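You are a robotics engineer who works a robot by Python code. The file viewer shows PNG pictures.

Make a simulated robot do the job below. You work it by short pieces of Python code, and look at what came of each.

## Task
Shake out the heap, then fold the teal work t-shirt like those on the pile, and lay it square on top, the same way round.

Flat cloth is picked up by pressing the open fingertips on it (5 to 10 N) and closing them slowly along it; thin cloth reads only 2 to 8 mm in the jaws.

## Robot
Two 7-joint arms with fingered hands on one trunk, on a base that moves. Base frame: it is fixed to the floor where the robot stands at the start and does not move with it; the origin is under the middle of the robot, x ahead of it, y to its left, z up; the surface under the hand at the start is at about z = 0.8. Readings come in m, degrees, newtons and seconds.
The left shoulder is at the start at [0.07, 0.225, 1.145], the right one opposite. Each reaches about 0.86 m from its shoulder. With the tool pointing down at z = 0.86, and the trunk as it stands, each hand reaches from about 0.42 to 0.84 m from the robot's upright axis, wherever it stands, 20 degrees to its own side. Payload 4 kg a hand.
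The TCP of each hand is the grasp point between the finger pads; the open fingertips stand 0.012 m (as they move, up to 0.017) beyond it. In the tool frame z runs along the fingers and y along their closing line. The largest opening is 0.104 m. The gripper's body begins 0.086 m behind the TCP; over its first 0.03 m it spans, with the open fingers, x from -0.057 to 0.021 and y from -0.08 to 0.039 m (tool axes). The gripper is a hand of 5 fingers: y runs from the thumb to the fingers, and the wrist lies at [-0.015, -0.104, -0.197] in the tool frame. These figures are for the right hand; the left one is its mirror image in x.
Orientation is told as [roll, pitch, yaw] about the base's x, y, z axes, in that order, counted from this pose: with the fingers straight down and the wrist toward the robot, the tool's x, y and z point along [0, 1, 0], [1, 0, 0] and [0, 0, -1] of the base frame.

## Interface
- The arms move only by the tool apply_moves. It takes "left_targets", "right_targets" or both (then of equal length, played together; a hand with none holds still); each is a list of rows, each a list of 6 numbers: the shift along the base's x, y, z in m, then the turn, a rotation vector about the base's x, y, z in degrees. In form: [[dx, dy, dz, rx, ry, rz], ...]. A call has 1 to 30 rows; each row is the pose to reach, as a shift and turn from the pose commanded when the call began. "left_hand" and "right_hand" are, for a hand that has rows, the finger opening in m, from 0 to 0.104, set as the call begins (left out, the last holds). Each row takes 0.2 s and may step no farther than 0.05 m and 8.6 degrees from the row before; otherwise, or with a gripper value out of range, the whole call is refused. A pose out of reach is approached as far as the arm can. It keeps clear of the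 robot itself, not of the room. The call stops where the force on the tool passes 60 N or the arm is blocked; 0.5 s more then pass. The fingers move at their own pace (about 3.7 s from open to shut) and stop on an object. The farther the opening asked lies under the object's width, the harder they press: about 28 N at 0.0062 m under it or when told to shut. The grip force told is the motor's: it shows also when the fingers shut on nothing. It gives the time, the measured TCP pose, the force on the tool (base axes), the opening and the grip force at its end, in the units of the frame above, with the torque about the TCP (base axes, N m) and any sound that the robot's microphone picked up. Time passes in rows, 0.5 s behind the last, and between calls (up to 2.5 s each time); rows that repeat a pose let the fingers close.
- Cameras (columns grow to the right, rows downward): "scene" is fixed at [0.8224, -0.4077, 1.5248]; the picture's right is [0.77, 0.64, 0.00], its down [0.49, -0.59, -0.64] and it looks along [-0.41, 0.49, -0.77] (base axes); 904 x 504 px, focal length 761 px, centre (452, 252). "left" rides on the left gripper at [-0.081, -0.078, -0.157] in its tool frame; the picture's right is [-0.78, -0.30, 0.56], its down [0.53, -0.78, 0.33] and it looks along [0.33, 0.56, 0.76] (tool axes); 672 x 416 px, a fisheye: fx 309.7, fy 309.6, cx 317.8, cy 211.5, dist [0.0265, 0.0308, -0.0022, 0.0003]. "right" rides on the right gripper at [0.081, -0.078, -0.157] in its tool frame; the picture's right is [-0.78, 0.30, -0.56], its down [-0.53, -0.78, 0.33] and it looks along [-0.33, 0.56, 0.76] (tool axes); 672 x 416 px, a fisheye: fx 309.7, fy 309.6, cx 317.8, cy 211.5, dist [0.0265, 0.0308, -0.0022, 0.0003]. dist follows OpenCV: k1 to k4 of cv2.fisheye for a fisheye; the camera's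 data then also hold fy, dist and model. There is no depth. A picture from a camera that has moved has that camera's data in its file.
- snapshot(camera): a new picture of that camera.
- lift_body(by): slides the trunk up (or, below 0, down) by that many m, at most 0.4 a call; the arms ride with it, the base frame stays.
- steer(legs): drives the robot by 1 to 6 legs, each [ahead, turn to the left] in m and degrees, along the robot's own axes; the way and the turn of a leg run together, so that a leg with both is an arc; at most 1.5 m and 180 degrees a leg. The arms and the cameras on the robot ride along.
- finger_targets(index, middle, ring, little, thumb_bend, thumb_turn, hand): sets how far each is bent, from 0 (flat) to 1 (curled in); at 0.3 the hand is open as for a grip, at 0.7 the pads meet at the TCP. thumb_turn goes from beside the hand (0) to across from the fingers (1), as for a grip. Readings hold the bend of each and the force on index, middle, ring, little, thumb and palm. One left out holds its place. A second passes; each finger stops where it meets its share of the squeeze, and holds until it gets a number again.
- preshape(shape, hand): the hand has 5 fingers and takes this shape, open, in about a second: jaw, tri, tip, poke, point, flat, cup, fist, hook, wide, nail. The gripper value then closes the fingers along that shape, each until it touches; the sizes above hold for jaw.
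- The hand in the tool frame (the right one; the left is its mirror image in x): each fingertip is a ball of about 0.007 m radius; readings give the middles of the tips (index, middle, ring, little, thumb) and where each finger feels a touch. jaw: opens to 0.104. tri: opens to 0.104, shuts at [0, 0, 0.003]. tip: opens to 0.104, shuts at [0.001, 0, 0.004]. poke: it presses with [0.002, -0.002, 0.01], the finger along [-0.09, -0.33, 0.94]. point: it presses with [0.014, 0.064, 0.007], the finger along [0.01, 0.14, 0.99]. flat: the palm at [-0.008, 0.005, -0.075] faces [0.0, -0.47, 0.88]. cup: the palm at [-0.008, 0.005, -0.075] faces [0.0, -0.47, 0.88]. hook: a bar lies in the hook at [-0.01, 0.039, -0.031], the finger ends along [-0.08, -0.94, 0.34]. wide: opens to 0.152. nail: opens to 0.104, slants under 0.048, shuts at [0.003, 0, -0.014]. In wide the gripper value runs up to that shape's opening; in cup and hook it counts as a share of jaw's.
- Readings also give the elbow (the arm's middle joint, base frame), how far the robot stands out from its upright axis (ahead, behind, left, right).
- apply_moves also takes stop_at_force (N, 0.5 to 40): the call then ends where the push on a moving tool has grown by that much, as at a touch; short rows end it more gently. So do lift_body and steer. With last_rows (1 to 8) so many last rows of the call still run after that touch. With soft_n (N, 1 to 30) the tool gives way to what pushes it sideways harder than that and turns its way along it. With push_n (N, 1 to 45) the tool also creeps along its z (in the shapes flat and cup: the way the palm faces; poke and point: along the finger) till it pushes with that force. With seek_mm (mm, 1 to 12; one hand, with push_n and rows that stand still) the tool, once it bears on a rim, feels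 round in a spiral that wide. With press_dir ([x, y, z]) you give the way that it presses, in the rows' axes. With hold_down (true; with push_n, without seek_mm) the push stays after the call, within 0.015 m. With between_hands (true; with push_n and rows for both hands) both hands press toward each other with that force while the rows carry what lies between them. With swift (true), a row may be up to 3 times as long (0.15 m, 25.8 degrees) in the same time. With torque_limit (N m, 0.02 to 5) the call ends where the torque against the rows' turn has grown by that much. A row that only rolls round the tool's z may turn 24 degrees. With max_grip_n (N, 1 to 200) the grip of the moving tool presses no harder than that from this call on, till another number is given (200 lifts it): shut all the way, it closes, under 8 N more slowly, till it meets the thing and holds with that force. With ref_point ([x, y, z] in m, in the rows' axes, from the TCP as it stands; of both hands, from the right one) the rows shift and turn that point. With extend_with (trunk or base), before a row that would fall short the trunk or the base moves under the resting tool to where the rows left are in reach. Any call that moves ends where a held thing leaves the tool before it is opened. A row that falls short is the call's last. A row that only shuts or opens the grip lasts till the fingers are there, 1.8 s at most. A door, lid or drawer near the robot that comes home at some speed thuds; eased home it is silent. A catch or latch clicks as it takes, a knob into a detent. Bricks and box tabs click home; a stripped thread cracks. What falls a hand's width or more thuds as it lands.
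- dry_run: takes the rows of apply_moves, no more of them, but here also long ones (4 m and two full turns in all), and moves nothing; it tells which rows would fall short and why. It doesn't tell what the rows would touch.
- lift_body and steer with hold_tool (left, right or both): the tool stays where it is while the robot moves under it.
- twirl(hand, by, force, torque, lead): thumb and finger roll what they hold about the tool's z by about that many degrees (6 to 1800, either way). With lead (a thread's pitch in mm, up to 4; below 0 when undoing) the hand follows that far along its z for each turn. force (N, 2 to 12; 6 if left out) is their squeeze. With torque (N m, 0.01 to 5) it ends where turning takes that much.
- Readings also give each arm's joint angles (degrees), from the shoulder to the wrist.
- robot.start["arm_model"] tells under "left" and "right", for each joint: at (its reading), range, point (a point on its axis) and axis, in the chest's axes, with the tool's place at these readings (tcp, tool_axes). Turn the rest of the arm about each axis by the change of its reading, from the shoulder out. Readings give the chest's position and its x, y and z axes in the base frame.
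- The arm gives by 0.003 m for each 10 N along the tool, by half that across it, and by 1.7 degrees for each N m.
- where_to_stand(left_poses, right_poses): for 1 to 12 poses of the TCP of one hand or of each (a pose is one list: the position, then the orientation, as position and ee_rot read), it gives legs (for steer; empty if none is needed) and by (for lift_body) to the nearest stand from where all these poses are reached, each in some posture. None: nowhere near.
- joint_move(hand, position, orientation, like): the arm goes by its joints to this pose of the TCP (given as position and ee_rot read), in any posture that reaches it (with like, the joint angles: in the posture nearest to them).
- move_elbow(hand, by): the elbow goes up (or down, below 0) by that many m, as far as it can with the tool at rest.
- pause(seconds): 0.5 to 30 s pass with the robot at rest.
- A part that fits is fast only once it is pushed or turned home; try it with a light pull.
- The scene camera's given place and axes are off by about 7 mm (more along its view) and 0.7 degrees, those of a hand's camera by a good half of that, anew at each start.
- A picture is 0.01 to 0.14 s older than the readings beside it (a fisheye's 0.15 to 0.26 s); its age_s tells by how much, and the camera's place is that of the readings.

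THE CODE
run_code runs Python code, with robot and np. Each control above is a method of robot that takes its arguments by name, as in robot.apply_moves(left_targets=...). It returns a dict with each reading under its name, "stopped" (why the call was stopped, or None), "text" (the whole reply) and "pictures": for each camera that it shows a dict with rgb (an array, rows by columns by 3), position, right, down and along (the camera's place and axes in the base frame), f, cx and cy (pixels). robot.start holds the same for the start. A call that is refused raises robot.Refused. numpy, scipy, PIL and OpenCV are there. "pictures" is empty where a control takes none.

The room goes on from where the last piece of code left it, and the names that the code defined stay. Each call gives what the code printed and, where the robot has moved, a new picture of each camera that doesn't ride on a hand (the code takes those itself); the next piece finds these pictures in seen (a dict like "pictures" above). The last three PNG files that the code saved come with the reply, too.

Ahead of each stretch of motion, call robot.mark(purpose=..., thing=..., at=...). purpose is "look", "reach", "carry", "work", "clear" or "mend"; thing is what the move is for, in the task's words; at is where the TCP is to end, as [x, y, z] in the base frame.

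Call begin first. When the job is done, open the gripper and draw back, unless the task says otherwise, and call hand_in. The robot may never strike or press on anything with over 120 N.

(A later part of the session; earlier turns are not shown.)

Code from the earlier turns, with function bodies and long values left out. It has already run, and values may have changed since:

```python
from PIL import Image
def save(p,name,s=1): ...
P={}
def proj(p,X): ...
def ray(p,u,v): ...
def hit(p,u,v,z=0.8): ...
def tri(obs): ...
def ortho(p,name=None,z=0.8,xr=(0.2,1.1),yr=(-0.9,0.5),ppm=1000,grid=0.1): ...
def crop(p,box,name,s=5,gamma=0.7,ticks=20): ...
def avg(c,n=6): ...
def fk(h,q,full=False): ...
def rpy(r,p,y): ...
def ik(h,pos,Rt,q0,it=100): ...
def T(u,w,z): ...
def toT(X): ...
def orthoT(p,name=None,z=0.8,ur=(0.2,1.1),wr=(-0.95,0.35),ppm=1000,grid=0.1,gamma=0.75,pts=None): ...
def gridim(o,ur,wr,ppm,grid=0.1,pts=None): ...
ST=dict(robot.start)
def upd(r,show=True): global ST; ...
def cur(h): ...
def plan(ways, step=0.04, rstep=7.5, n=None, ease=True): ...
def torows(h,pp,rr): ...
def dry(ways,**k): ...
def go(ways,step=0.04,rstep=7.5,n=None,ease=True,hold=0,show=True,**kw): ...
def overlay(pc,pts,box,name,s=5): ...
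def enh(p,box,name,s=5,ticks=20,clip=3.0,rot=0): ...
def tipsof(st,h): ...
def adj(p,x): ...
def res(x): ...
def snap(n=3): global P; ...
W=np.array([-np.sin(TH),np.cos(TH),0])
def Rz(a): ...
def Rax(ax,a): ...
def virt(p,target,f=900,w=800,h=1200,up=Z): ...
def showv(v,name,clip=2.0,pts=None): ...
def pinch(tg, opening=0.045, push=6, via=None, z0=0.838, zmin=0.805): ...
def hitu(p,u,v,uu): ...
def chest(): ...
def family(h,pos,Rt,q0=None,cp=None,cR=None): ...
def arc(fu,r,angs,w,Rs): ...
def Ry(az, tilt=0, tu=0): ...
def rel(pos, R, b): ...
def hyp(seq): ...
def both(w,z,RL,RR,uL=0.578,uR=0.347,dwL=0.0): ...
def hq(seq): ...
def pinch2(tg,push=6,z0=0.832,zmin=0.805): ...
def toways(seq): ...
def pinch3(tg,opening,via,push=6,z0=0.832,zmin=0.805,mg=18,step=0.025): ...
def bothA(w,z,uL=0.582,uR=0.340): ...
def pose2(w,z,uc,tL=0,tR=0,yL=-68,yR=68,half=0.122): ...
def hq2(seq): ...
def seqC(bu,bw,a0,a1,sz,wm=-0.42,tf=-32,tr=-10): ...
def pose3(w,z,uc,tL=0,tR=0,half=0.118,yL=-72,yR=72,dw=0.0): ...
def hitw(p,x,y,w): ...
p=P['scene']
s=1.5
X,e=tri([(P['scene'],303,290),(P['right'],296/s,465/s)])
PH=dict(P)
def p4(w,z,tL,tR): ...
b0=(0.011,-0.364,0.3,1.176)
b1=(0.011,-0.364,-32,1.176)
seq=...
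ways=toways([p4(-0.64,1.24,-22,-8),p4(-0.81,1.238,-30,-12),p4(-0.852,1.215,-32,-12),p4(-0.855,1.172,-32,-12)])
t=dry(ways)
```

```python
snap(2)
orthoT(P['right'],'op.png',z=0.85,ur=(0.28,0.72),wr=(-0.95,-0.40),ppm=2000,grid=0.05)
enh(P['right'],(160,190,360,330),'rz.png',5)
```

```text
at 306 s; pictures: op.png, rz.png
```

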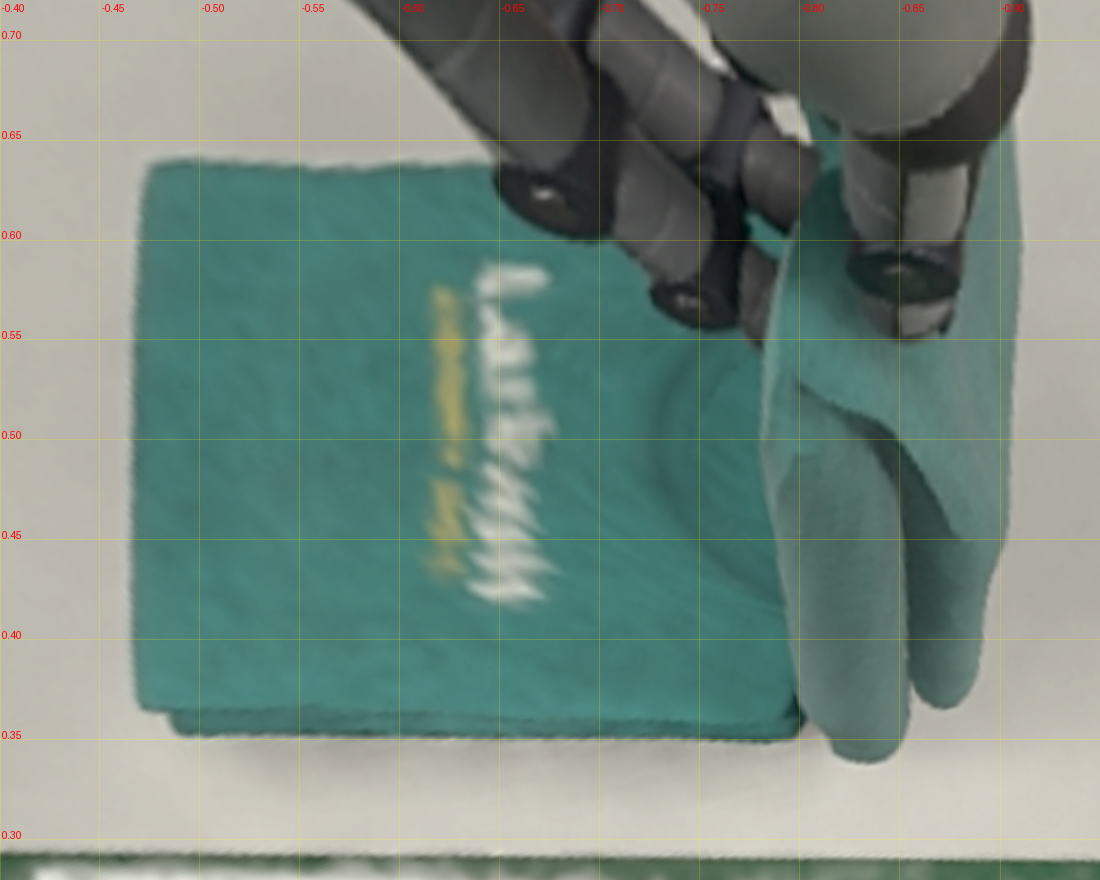

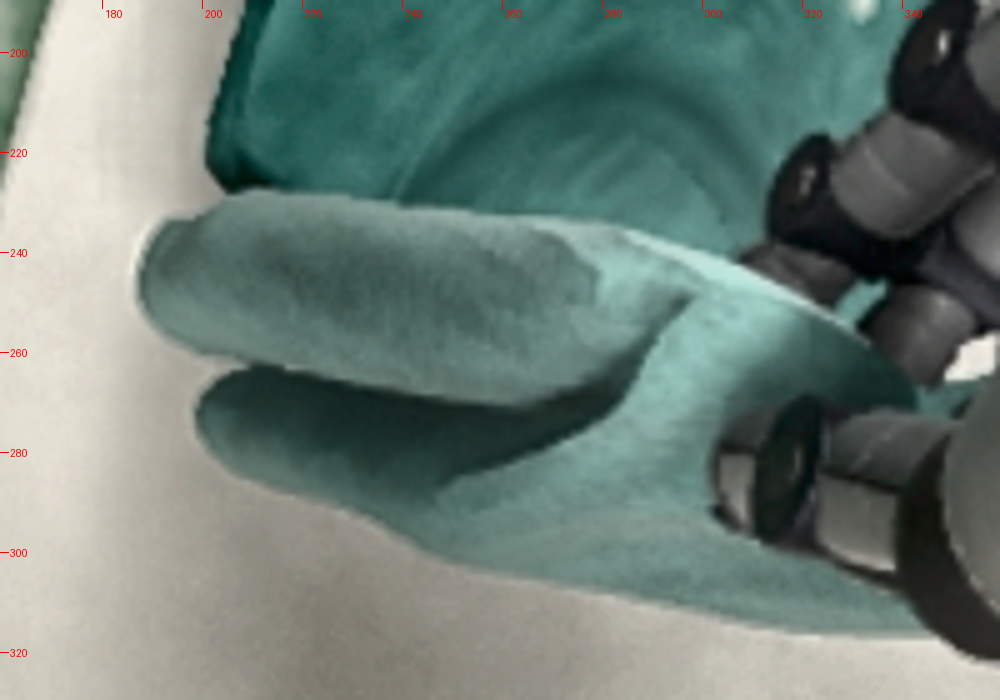

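```python
def p4(w,z,tL,tR,uc=0.500): return pose3(w,z,uc,tL,tR,half=0.122)
ways=toways([p4(-0.78,1.15,-32,-14),p4(-0.665,1.055,-30,-20),p4(-0.57,0.955,-30,-28),p4(-0.515,0.90,-32,-32)])
t=dry(ways)
if t.startswith('every'): go(ways,step=0.024)
snap(2)
save(P['left'],'l.png',1.5); save(P['right'],'r.png',1.5)
orthoT(P['left'],'op.png',z=0.868,ur=(0.28,0.72),wr=(-0.92,-0.40),ppm=2000,grid=0.05)
```

```text
13 rows: every row is in reach
left fingertips at the last pose, as now bent (base frame): [[0.7, -0.402, 0.9], [0.716, -0.394, 0.895], [0.727, -0.384, 0.896], [0.741, -0.372, 0.904], [0.697, -0.386, 0.89]]
right fingertips at the last pose, as now bent (base frame): [[0.457, -0.433, 0.892], [0.475, -0.436, 0.895], [0.49, -0.438, 0.902], [0.504, -0.434, 0.916], [0.462, -0.451, 0.903]]
t 313.0 stopped None
left [0.705, -0.3954, 0.901] [-11.2, -30.5, -58.5] F [-3.7, -2.3, 0.9] w 0.0 gf 18.3 q [ 33.  54. -40.  96.  97. -29. -29.] ff [0.1, 0.1, 0.0, 0.0, 0.1, 0.0]
right [0.4635, -0.4397, 0.9015] [-11.1, 30.6, 78.9] F [4.9, -1.0, -1.4] w 0.0 gf 17.7 q [  92.    3. -101.  104.   80.  -72.   -5.] ff [0.1, 0.1, 0.0, 0.1, 0.1, 0.0]
base [0.0735, -0.3552, -22.7] chest [0.0752, -0.3574, 1.1753]
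["left joints allow a turn about the tool's z of: [150.0, 0.0]", "right joints allow a turn about the tool's z of: [100.0, -90.0]", 'stops so far: 1, the hardest at 91 N']
at 313 s; pictures: scene, l.png, r.png, op.png
```

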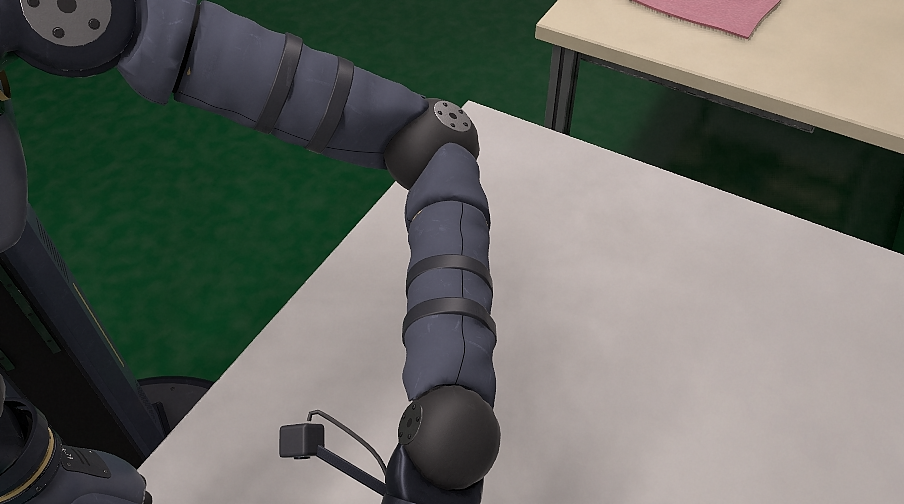

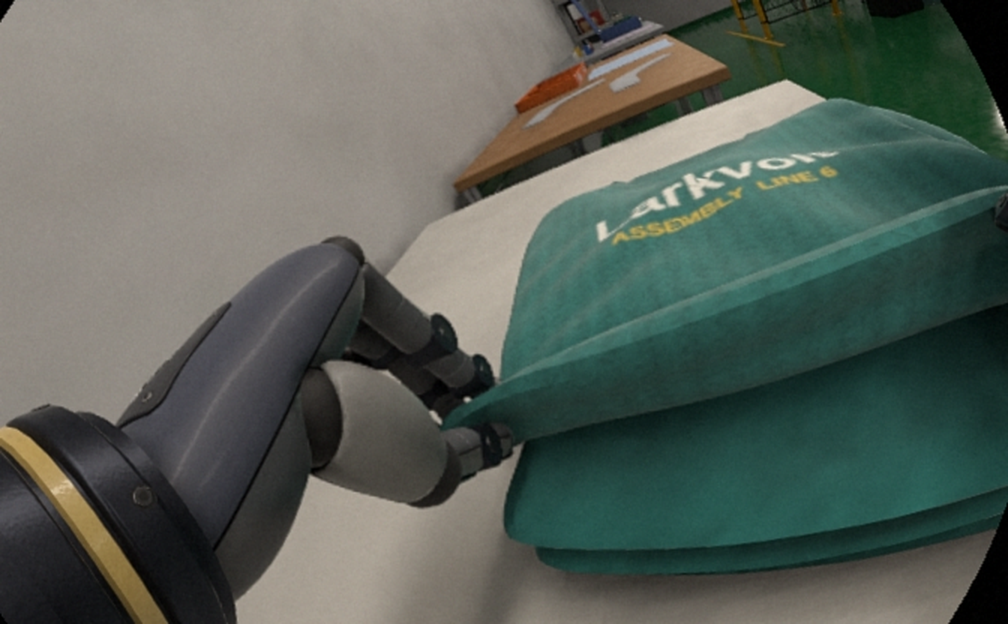

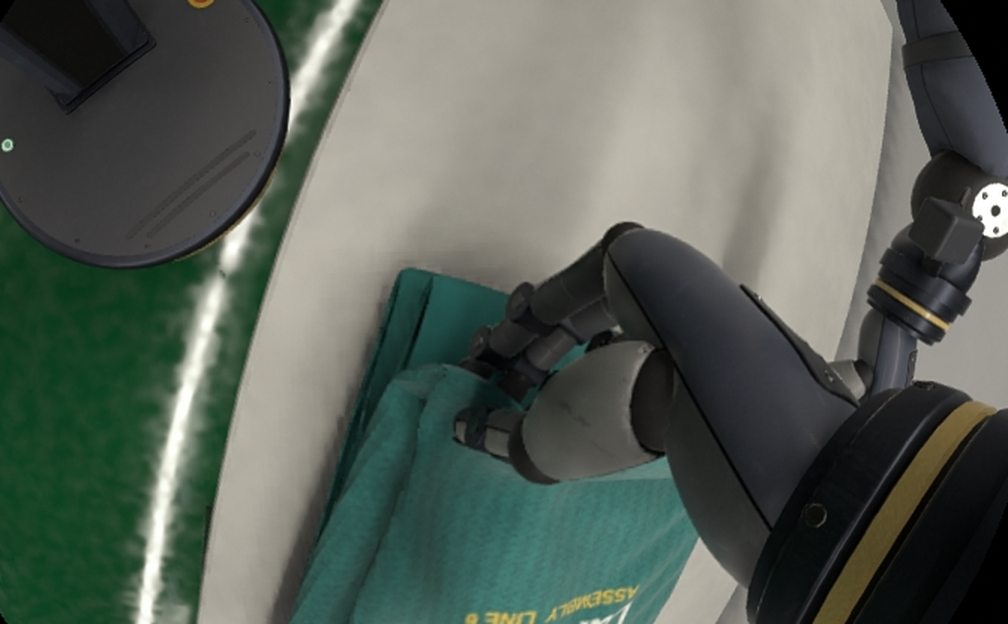

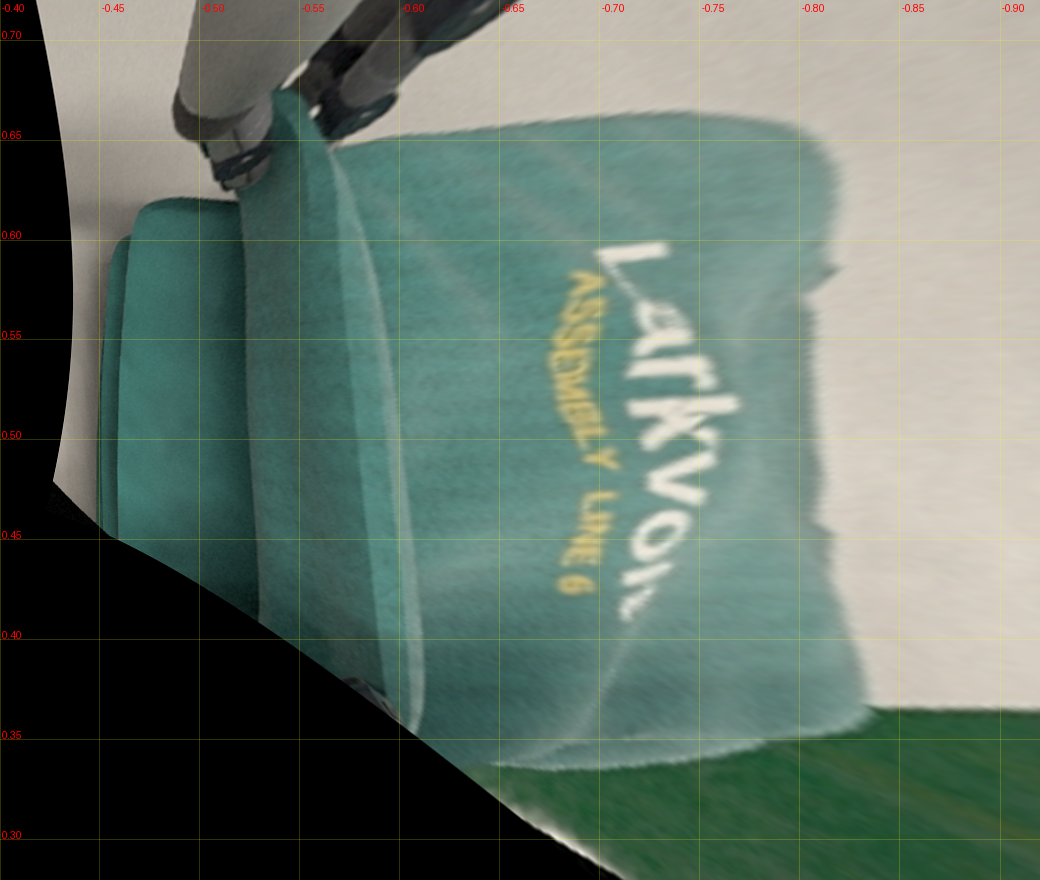

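```python
s=1.5
for n_,a,b in [('6',(829,172),(471,620)),('A',(620,238),(632,593)),('L foot',(600,240),(633,606))]:
    X,e=tri([(P['left'],a[0]/s,a[1]/s),(P['right'],b[0]/s,b[1]/s)]); print(n_,toT(X),np.round(e,4))
orthoT(P['right'],'op.png',z=0.86,ur=(0.28,0.72),wr=(-0.80,-0.40),ppm=2000,grid=0.05)
enh(P['left'],(320,40,672,260),'lz.png',3.5)
enh(P['right'],(170,160,480,416),'rz.png',3.5)
```

```text
6 [ 0.439 -0.653  0.885] [0.002 0.002]
A [ 0.57  -0.64   0.895] [0.003 0.003]
L foot [ 0.585 -0.657  0.891] [0.004 0.004]
at 313 s; pictures: op.png, lz.png, rz.png
```

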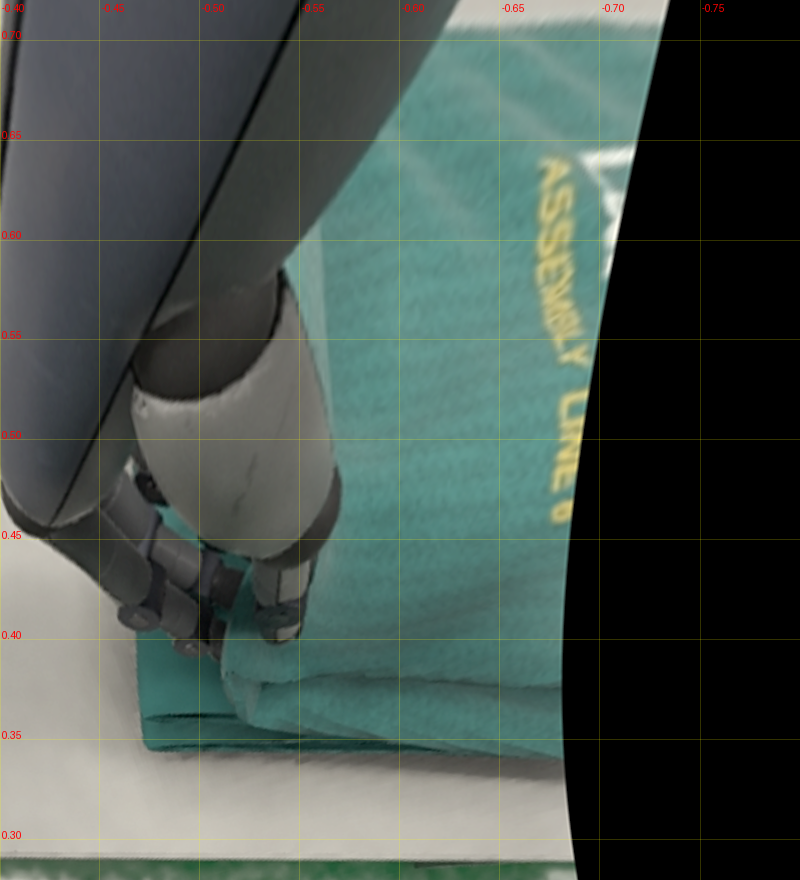

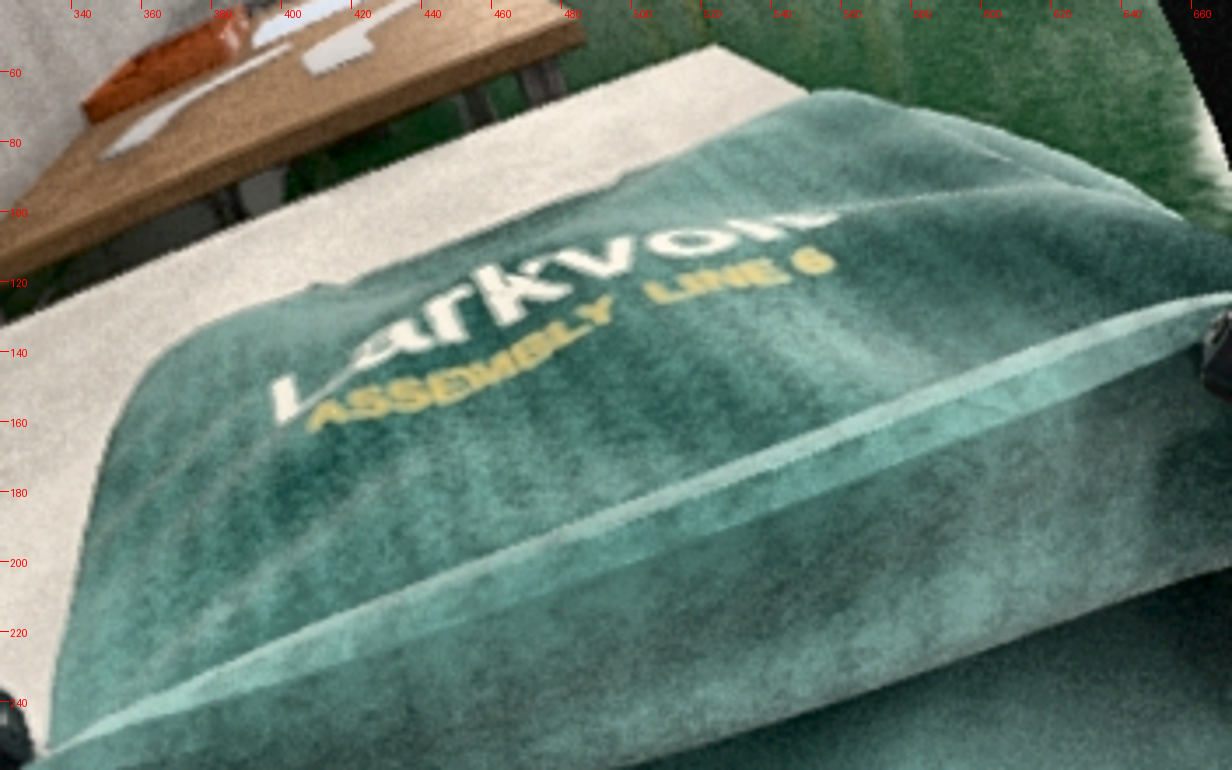

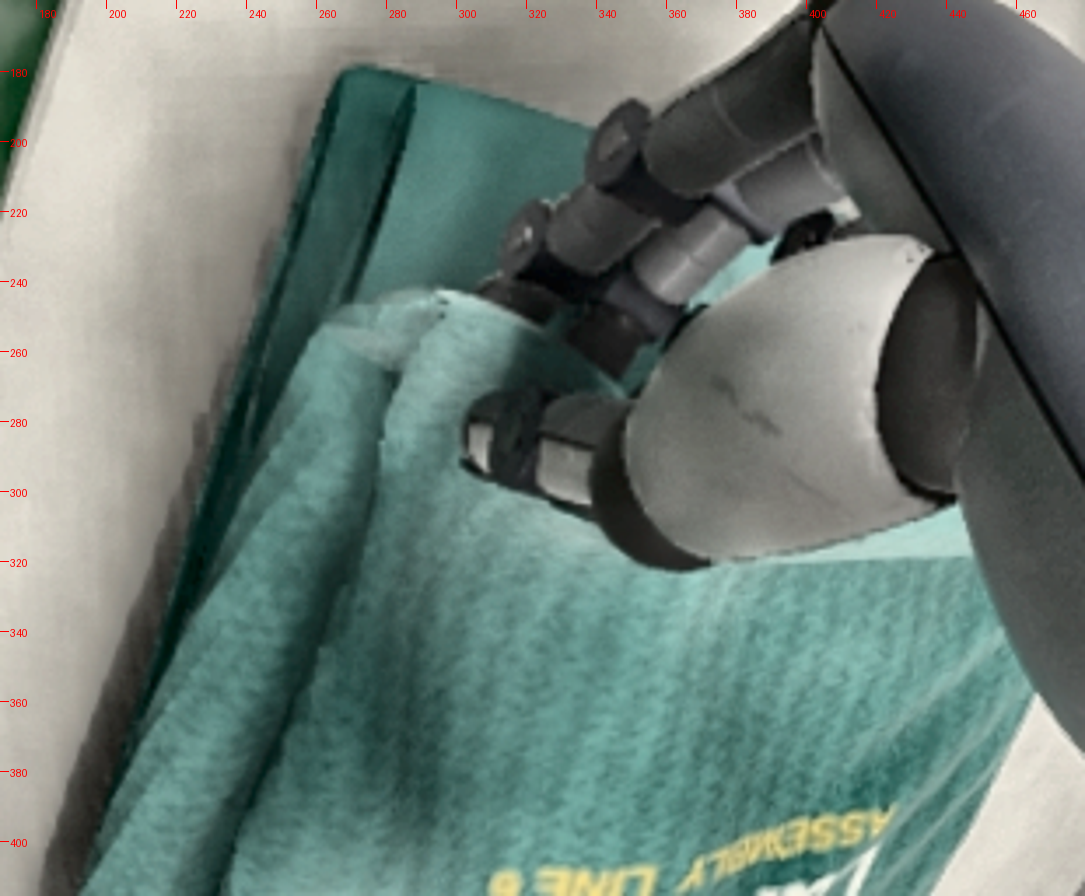

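```python
ways=toways([p4(-0.497,0.880,-42,-42,uc=0.499)])
t=dry(ways)
if t.startswith('every'):
    go(ways,step=0.01,rstep=4)
snap(2)
s=1.5
save(P['left'],'l.png',1.5); save(P['right'],'r.png',1.5)
```

```text
2 rows: every row is in reach
left fingertips at the last pose, as now bent (base frame): [[0.694, -0.386, 0.88], [0.711, -0.379, 0.874], [0.722, -0.368, 0.874], [0.736, -0.356, 0.881], [0.692, -0.371, 0.868]]
right fingertips at the last pose, as now bent (base frame): [[0.452, -0.417, 0.869], [0.471, -0.419, 0.874], [0.485, -0.42, 0.881], [0.499, -0.414, 0.895], [0.457, -0.433, 0.884]]
t 314.4 stopped None
left [0.6989, -0.3793, 0.8804] [-15.5, -39.7, -56.1] F [-2.4, -3.5, 1.9] w 0.0 gf 18.0 q [ 18.  49. -26.  92. 117. -30. -57.] ff [0.0, 0.0, 0.0, 0.1, 0.0, 0.0]
right [0.4595, -0.4226, 0.8792] [-15.7, 39.5, 76.3] F [3.7, -3.9, 0.1] w 0.0 gf 18.1 q [  89.   -6. -104.   99.   74.  -80.   -1.] ff [0.0, 0.1, 0.1, 0.0, 0.0, 0.0]
base [0.0735, -0.3552, -22.8] chest [0.075, -0.3573, 1.176]
["left joints allow a turn about the tool's z of: [150.0, -10.0]", "right joints allow a turn about the tool's z of: [80.0, -60.0]", 'stops so far: 1, the hardest at 91 N']
at 315 s; pictures: scene, l.png, r.png
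```

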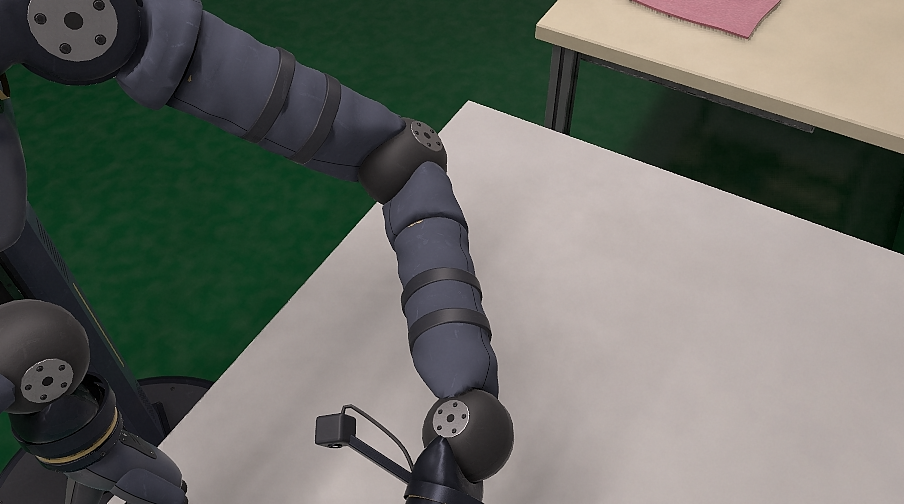

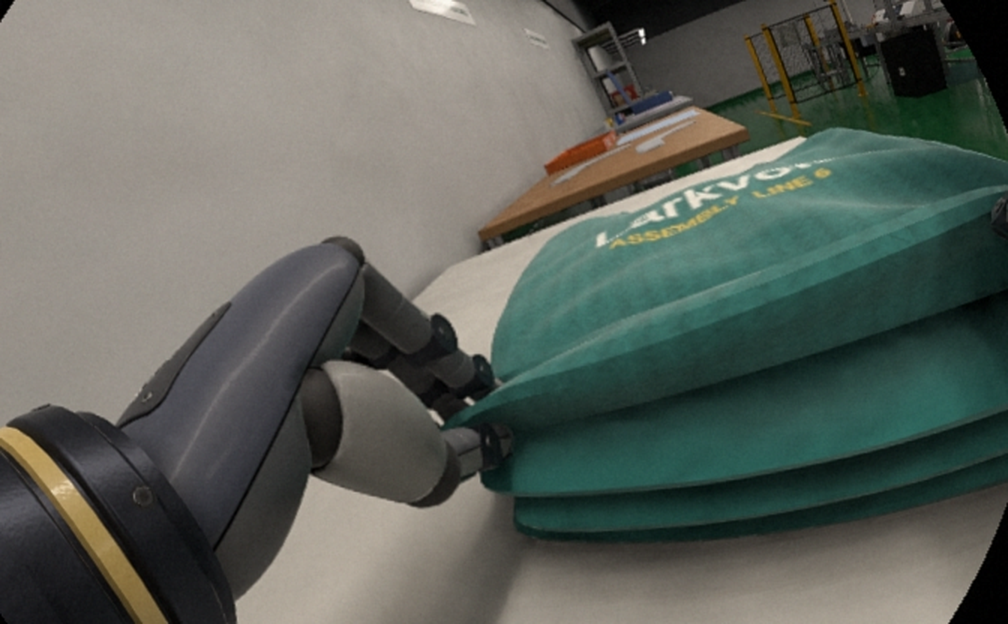

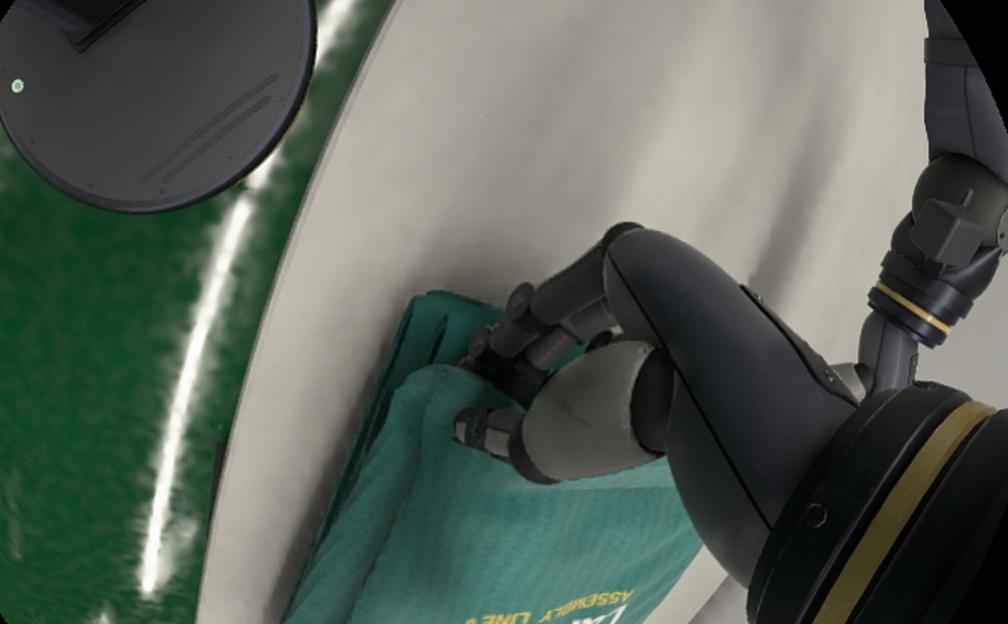

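```python
s=1.5
for n_,a,b in [('6',(823,174),(470,622)),('A',(618,243),(629,594)),('L foot',(599,243),(623,608))]:
    X,e=tri([(P['left'],a[0]/s,a[1]/s),(P['right'],b[0]/s,b[1]/s)]); print(n_,toT(X),np.round(e,4))
orthoT(P['right'],'op.png',z=0.865,ur=(0.30,0.55),wr=(-0.70,-0.42),ppm=3500,grid=0.02)
# hanging picture: how far the print lies from the fold and from the shoulders
p=PH['scene']
for n_,x,y in [('A',468,252),('6',321,198),('fold mid',430,45)]: print(n_,hitw(p,x,y,-0.208))
```

```text
6 [ 0.439 -0.639  0.887] [0.002 0.002]
A [ 0.569 -0.624  0.892] [0.003 0.003]
L foot [ 0.585 -0.648  0.889] [0.002 0.002]
A [ 0.558 -0.208  1.075]
6 [ 0.419 -0.208  1.064]
fold mid [ 0.529 -0.208  1.25 ]
at 315 s; pictures: op.png
```

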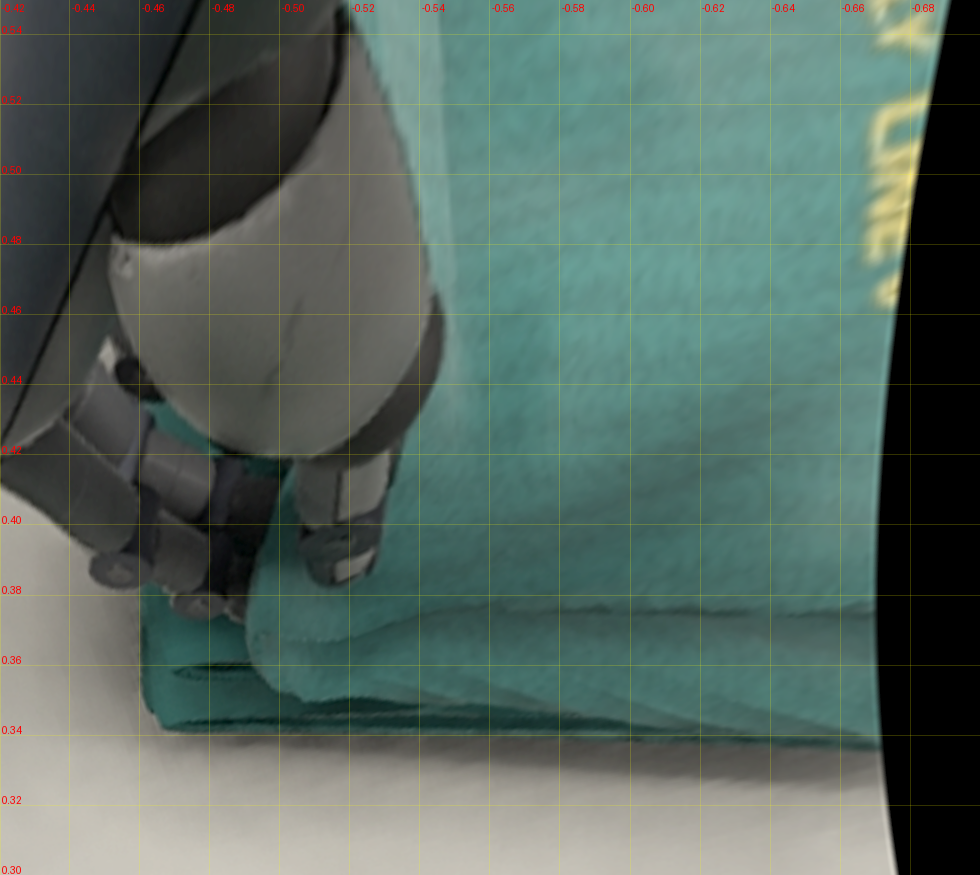

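```python
robot.mark(purpose="clear",thing="folded teal work t-shirt on the pile",at=T(0.58,-0.40,1.10).tolist())
a=p4(-0.462,0.888,-42,-42,uc=0.499); b=p4(-0.43,0.925,-36,-34,uc=0.495)
c={'left':(T(0.585,-0.42,1.10),Ry(-62,-6)),'right':(T(0.33,-0.52,1.10),Ry(45,0))}
ways=toways([a,b,c])
t=dry(ways)
if t.startswith('every'):
    upd(robot.apply_moves(left_targets=[[0]*6],right_targets=[[0]*6],left_hand=0.032,right_hand=0.032),False)
    print([ (ST[h+'_contact_force'],ST[h+'_grip_width']) for h in ('left','right')])
    go(toways([a,b]),step=0.016,show=False)
    snap(1); PR=dict(P)
    save(P['left'],'l.png',1.5); save(P['right'],'r.png',1.5)
```

```text
9 rows: every row is in reach
left fingertips at the last pose, as now bent (base frame): [[0.646, -0.316, 1.096], [0.661, -0.305, 1.093], [0.67, -0.293, 1.098], [0.684, -0.283, 1.109], [0.64, -0.298, 1.095]]
right fingertips at the last pose, as now bent (base frame): [[0.413, -0.441, 1.096], [0.428, -0.452, 1.096], [0.439, -0.465, 1.099], [0.452, -0.473, 1.112], [0.409, -0.462, 1.096]]
[([1.0, -1.9, 0.6], 0.0353), ([0.0, -1.7, 2.7], 0.0337)]
at 319 s; pictures: scene, l.png, r.png
```

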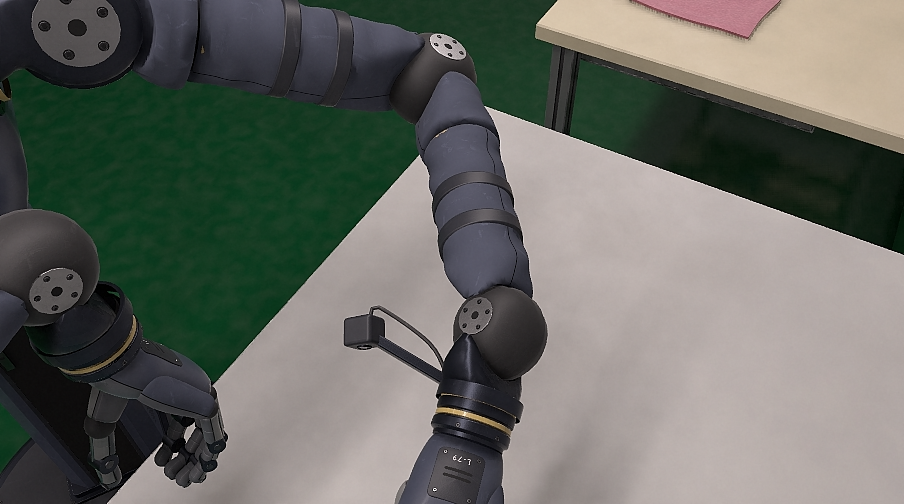

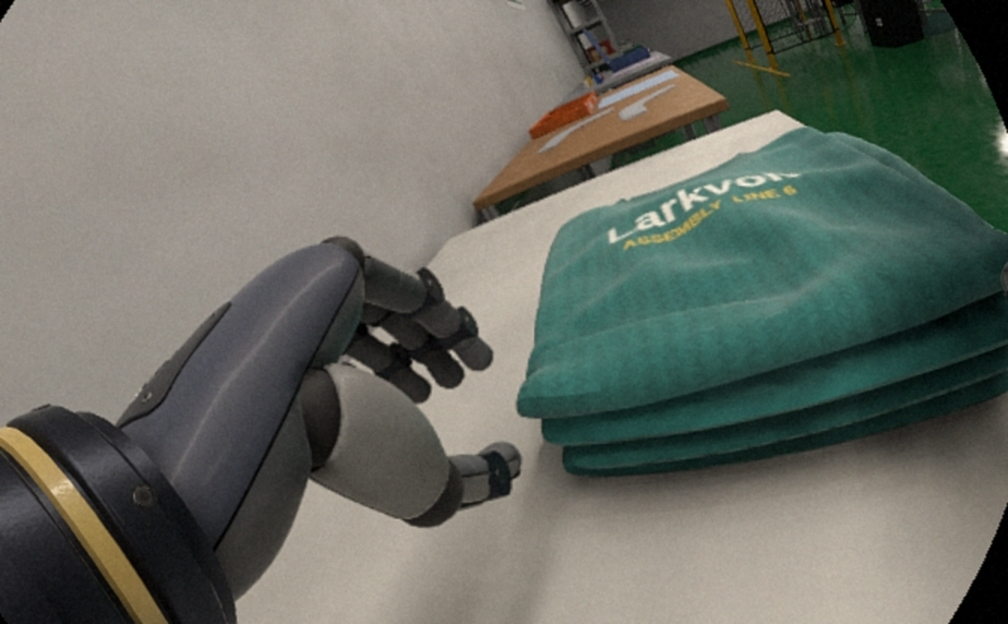

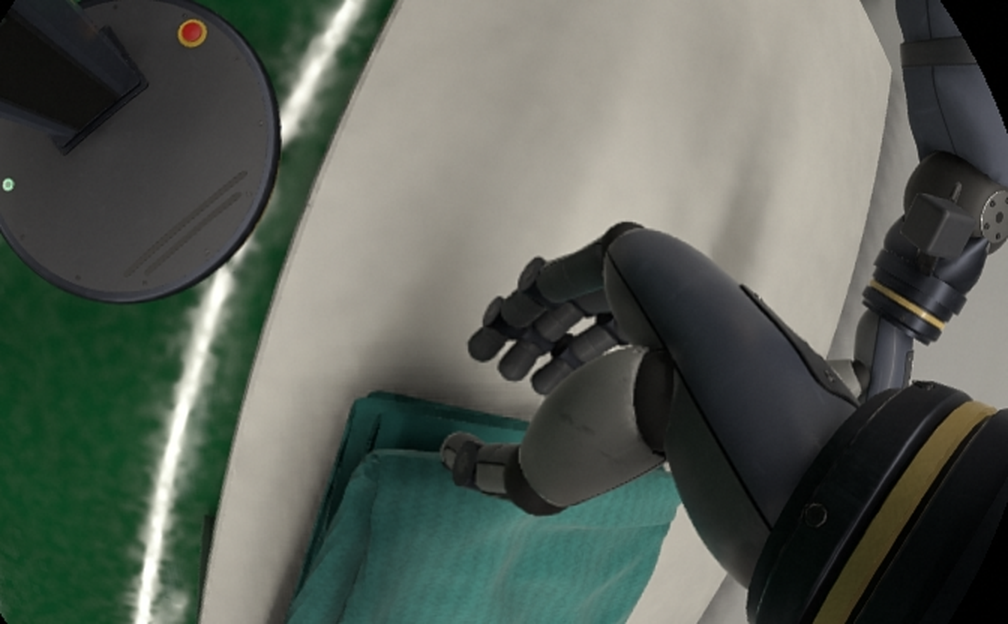

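```python
ways={'left':[(T(0.60,-0.42,1.01),Ry(-66,-20)),(T(0.585,-0.44,1.12),Ry(-60,-4))],
      'right':[(T(0.335,-0.49,1.01),Ry(55,-15)),(T(0.27,-0.78,1.04),Ry(15,0))]}
t=dry(ways)
if t.startswith('every'): go(ways,step=0.04)
snap(3); PF=dict(P)
save(P['left'],'l.png',1.5); save(P['right'],'r.png',1.5)
orthoT(P['left'],'op.png',z=0.875,ur=(0.28,0.72),wr=(-0.90,-0.40),ppm=2000,grid=0.05)
```

```text
13 rows: every row is in reach
left fingertips at the last pose, as now bent (base frame): [[0.664, -0.352, 1.117], [0.678, -0.341, 1.117], [0.691, -0.33, 1.12], [0.703, -0.321, 1.132], [0.638, -0.312, 1.115]]
right fingertips at the last pose, as now bent (base frame): [[0.422, -0.705, 1.036], [0.429, -0.72, 1.037], [0.438, -0.735, 1.039], [0.444, -0.747, 1.052], [0.382, -0.73, 1.037]]
t 322.0 stopped None
left [0.6537, -0.3298, 1.1202] [-2.3, -3.3, -49.5] F [1.3, 0.1, -0.1] w 0.034 gf 0.0 q [ 70.  58. -39. 111.  80. -87.  19.] ff [0.0, 0.0, 0.0, 0.0, 0.0, 0.0]
right [0.4038, -0.7204, 1.04] [-0.3, 0.0, 25.2] F [-0.5, -0.5, 1.3] w 0.0327 gf 0.0 q [ 70.  69. -55. 126.  89. -71.   8.] ff [0.1, 0.1, 0.0, 0.1, 0.0, 0.2]
base [0.0734, -0.3552, -22.7] chest [0.075, -0.3572, 1.1765]
["left joints allow a turn about the tool's z of: [170.0, -170.0]", "right joints allow a turn about the tool's z of: [150.0, -190.0]", 'stops so far: 1, the hardest at 91 N']
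at 322 s; pictures: scene, l.png, r.png, op.png
```

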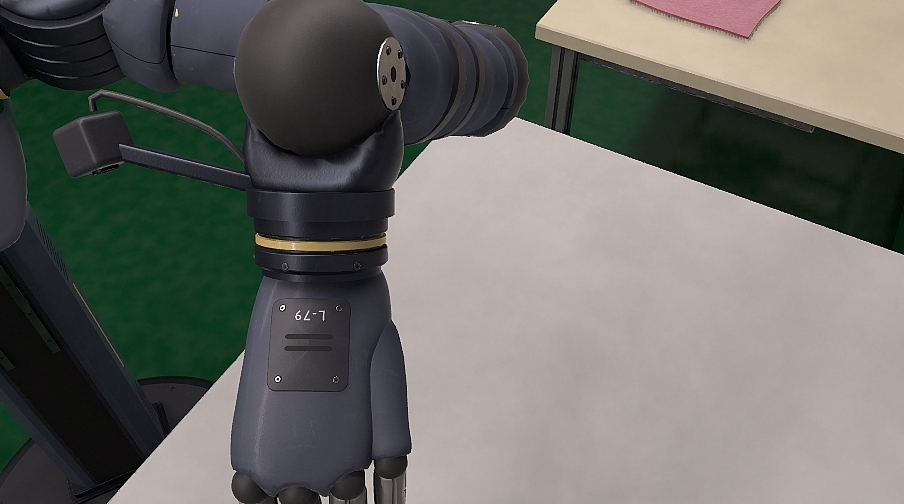

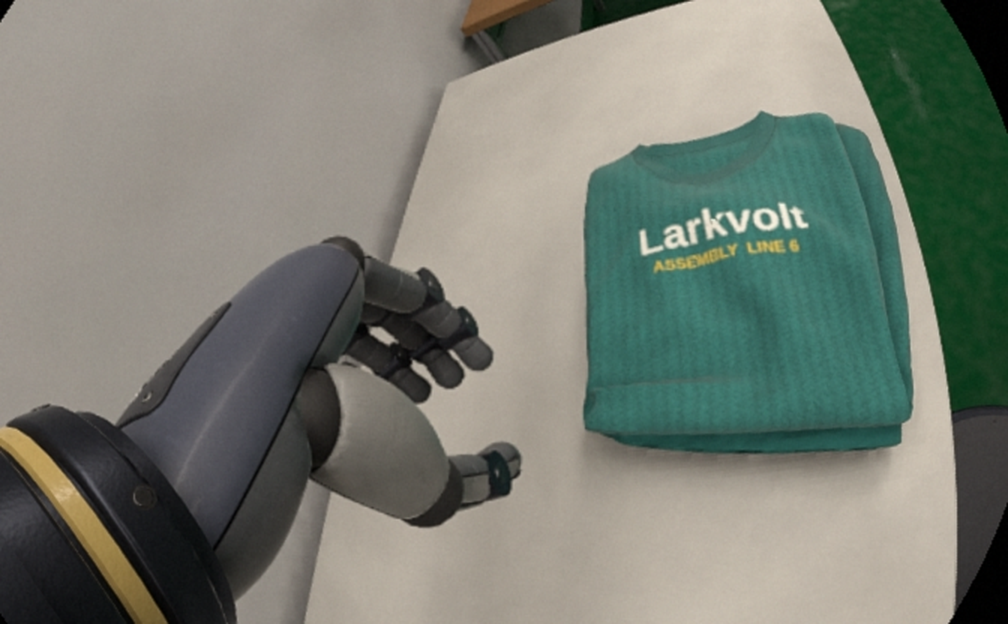

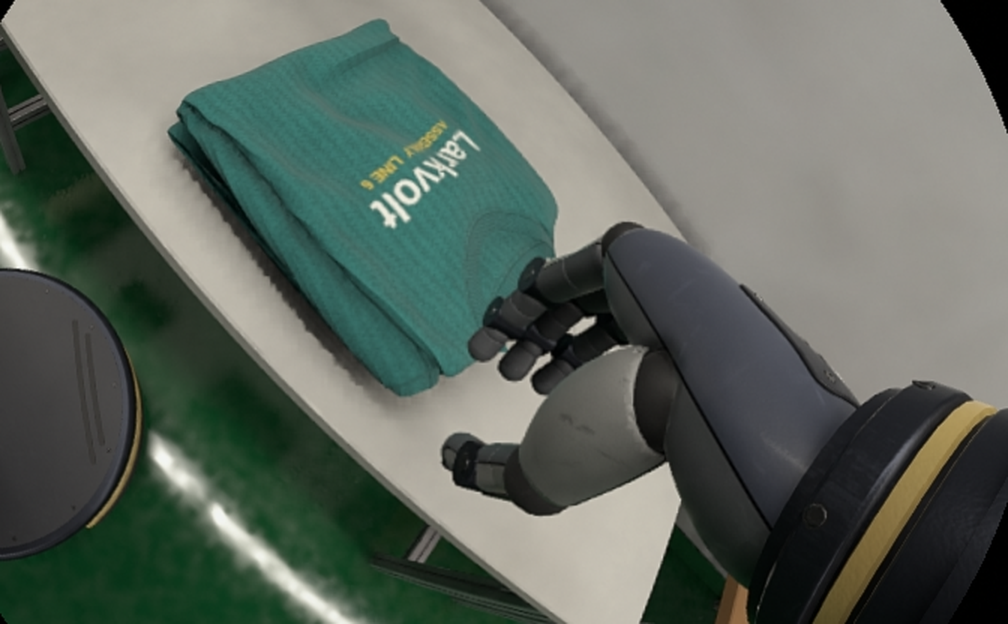

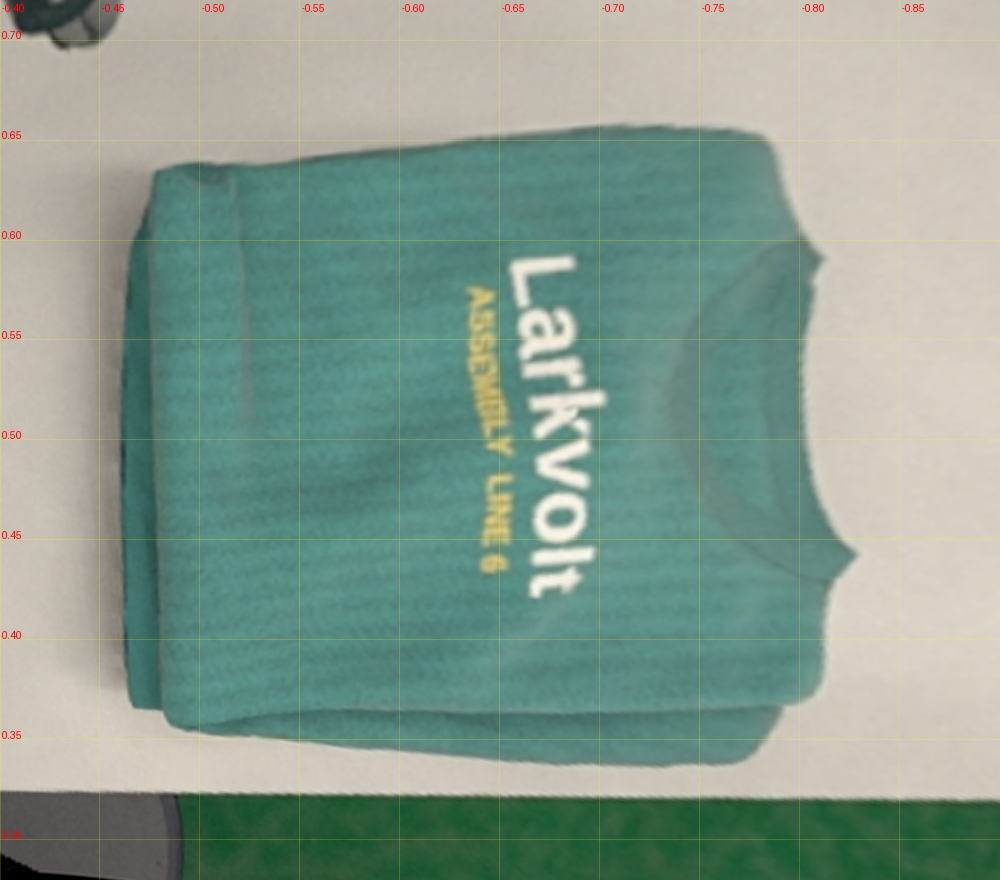

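```python
s=1.5
for n_,a,b in [('fold far',(586,428),(381,20)),('fold near',(909,421),(181,108)),('near shoulder',(829,116),(446,374)),('hem near',(862,130),(408,393)),('far shoulder',(592,173),(556,208)),('6',(794,246),(367,185)),('A',(658,267),(441,125)),('L top',(642,231),(478,143)),('collar low',(705,184),(466,243)),('k',(712,219),(437,176))]:
    X,e=tri([(P['left'],a[0]/s,a[1]/s),(P['right'],b[0]/s,b[1]/s)]); print(n_,toT(X),np.round(e,4))
pile=np.array([[0.360,-0.470],[0.634,-0.474],[0.634,-0.803],[0.358,-0.803],[0.360,-0.470]])
from PIL import ImageDraw
for c,box in [('left',(370,50,640,320)),('right',(90,0,400,290))]:
    im=Image.fromarray(P[c]['rgb']).crop(box); k=3.5
    im=im.resize((int(im.width*k),int(im.height*k)),Image.BICUBIC); d=ImageDraw.Draw(im)
    pts=np.vstack([np.linspace(T(*pile[i],0.85),T(*pile[i+1],0.85),20) for i in range(4)])
    uv=(proj(P[c],pts)-np.array(box[:2])+0.5)*k
    d.line([tuple(x) for x in uv],fill=(255,0,0),width=1); im.save(c+'_z.png')
```

```text
fold far [ 0.631 -0.478  0.887] [0.003 0.003]
fold near [ 0.359 -0.485  0.872] [0.003 0.003]
near shoulder [ 0.371 -0.807  0.874] [0.003 0.003]
hem near [ 0.338 -0.794  0.862] [0.005 0.005]
far shoulder [ 0.656 -0.792  0.867] [0.003 0.003]
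6 [ 0.441 -0.643  0.883] [0.003 0.003]
A [ 0.571 -0.634  0.888] [0.003 0.003]
L top [ 0.585 -0.674  0.895] [0.004 0.004]
collar low [ 0.519 -0.749  0.852] [0.003 0.003]
k [ 0.513 -0.678  0.888] [0. 0.]
at 322 s; pictures: left_z.png, right_z.png
```

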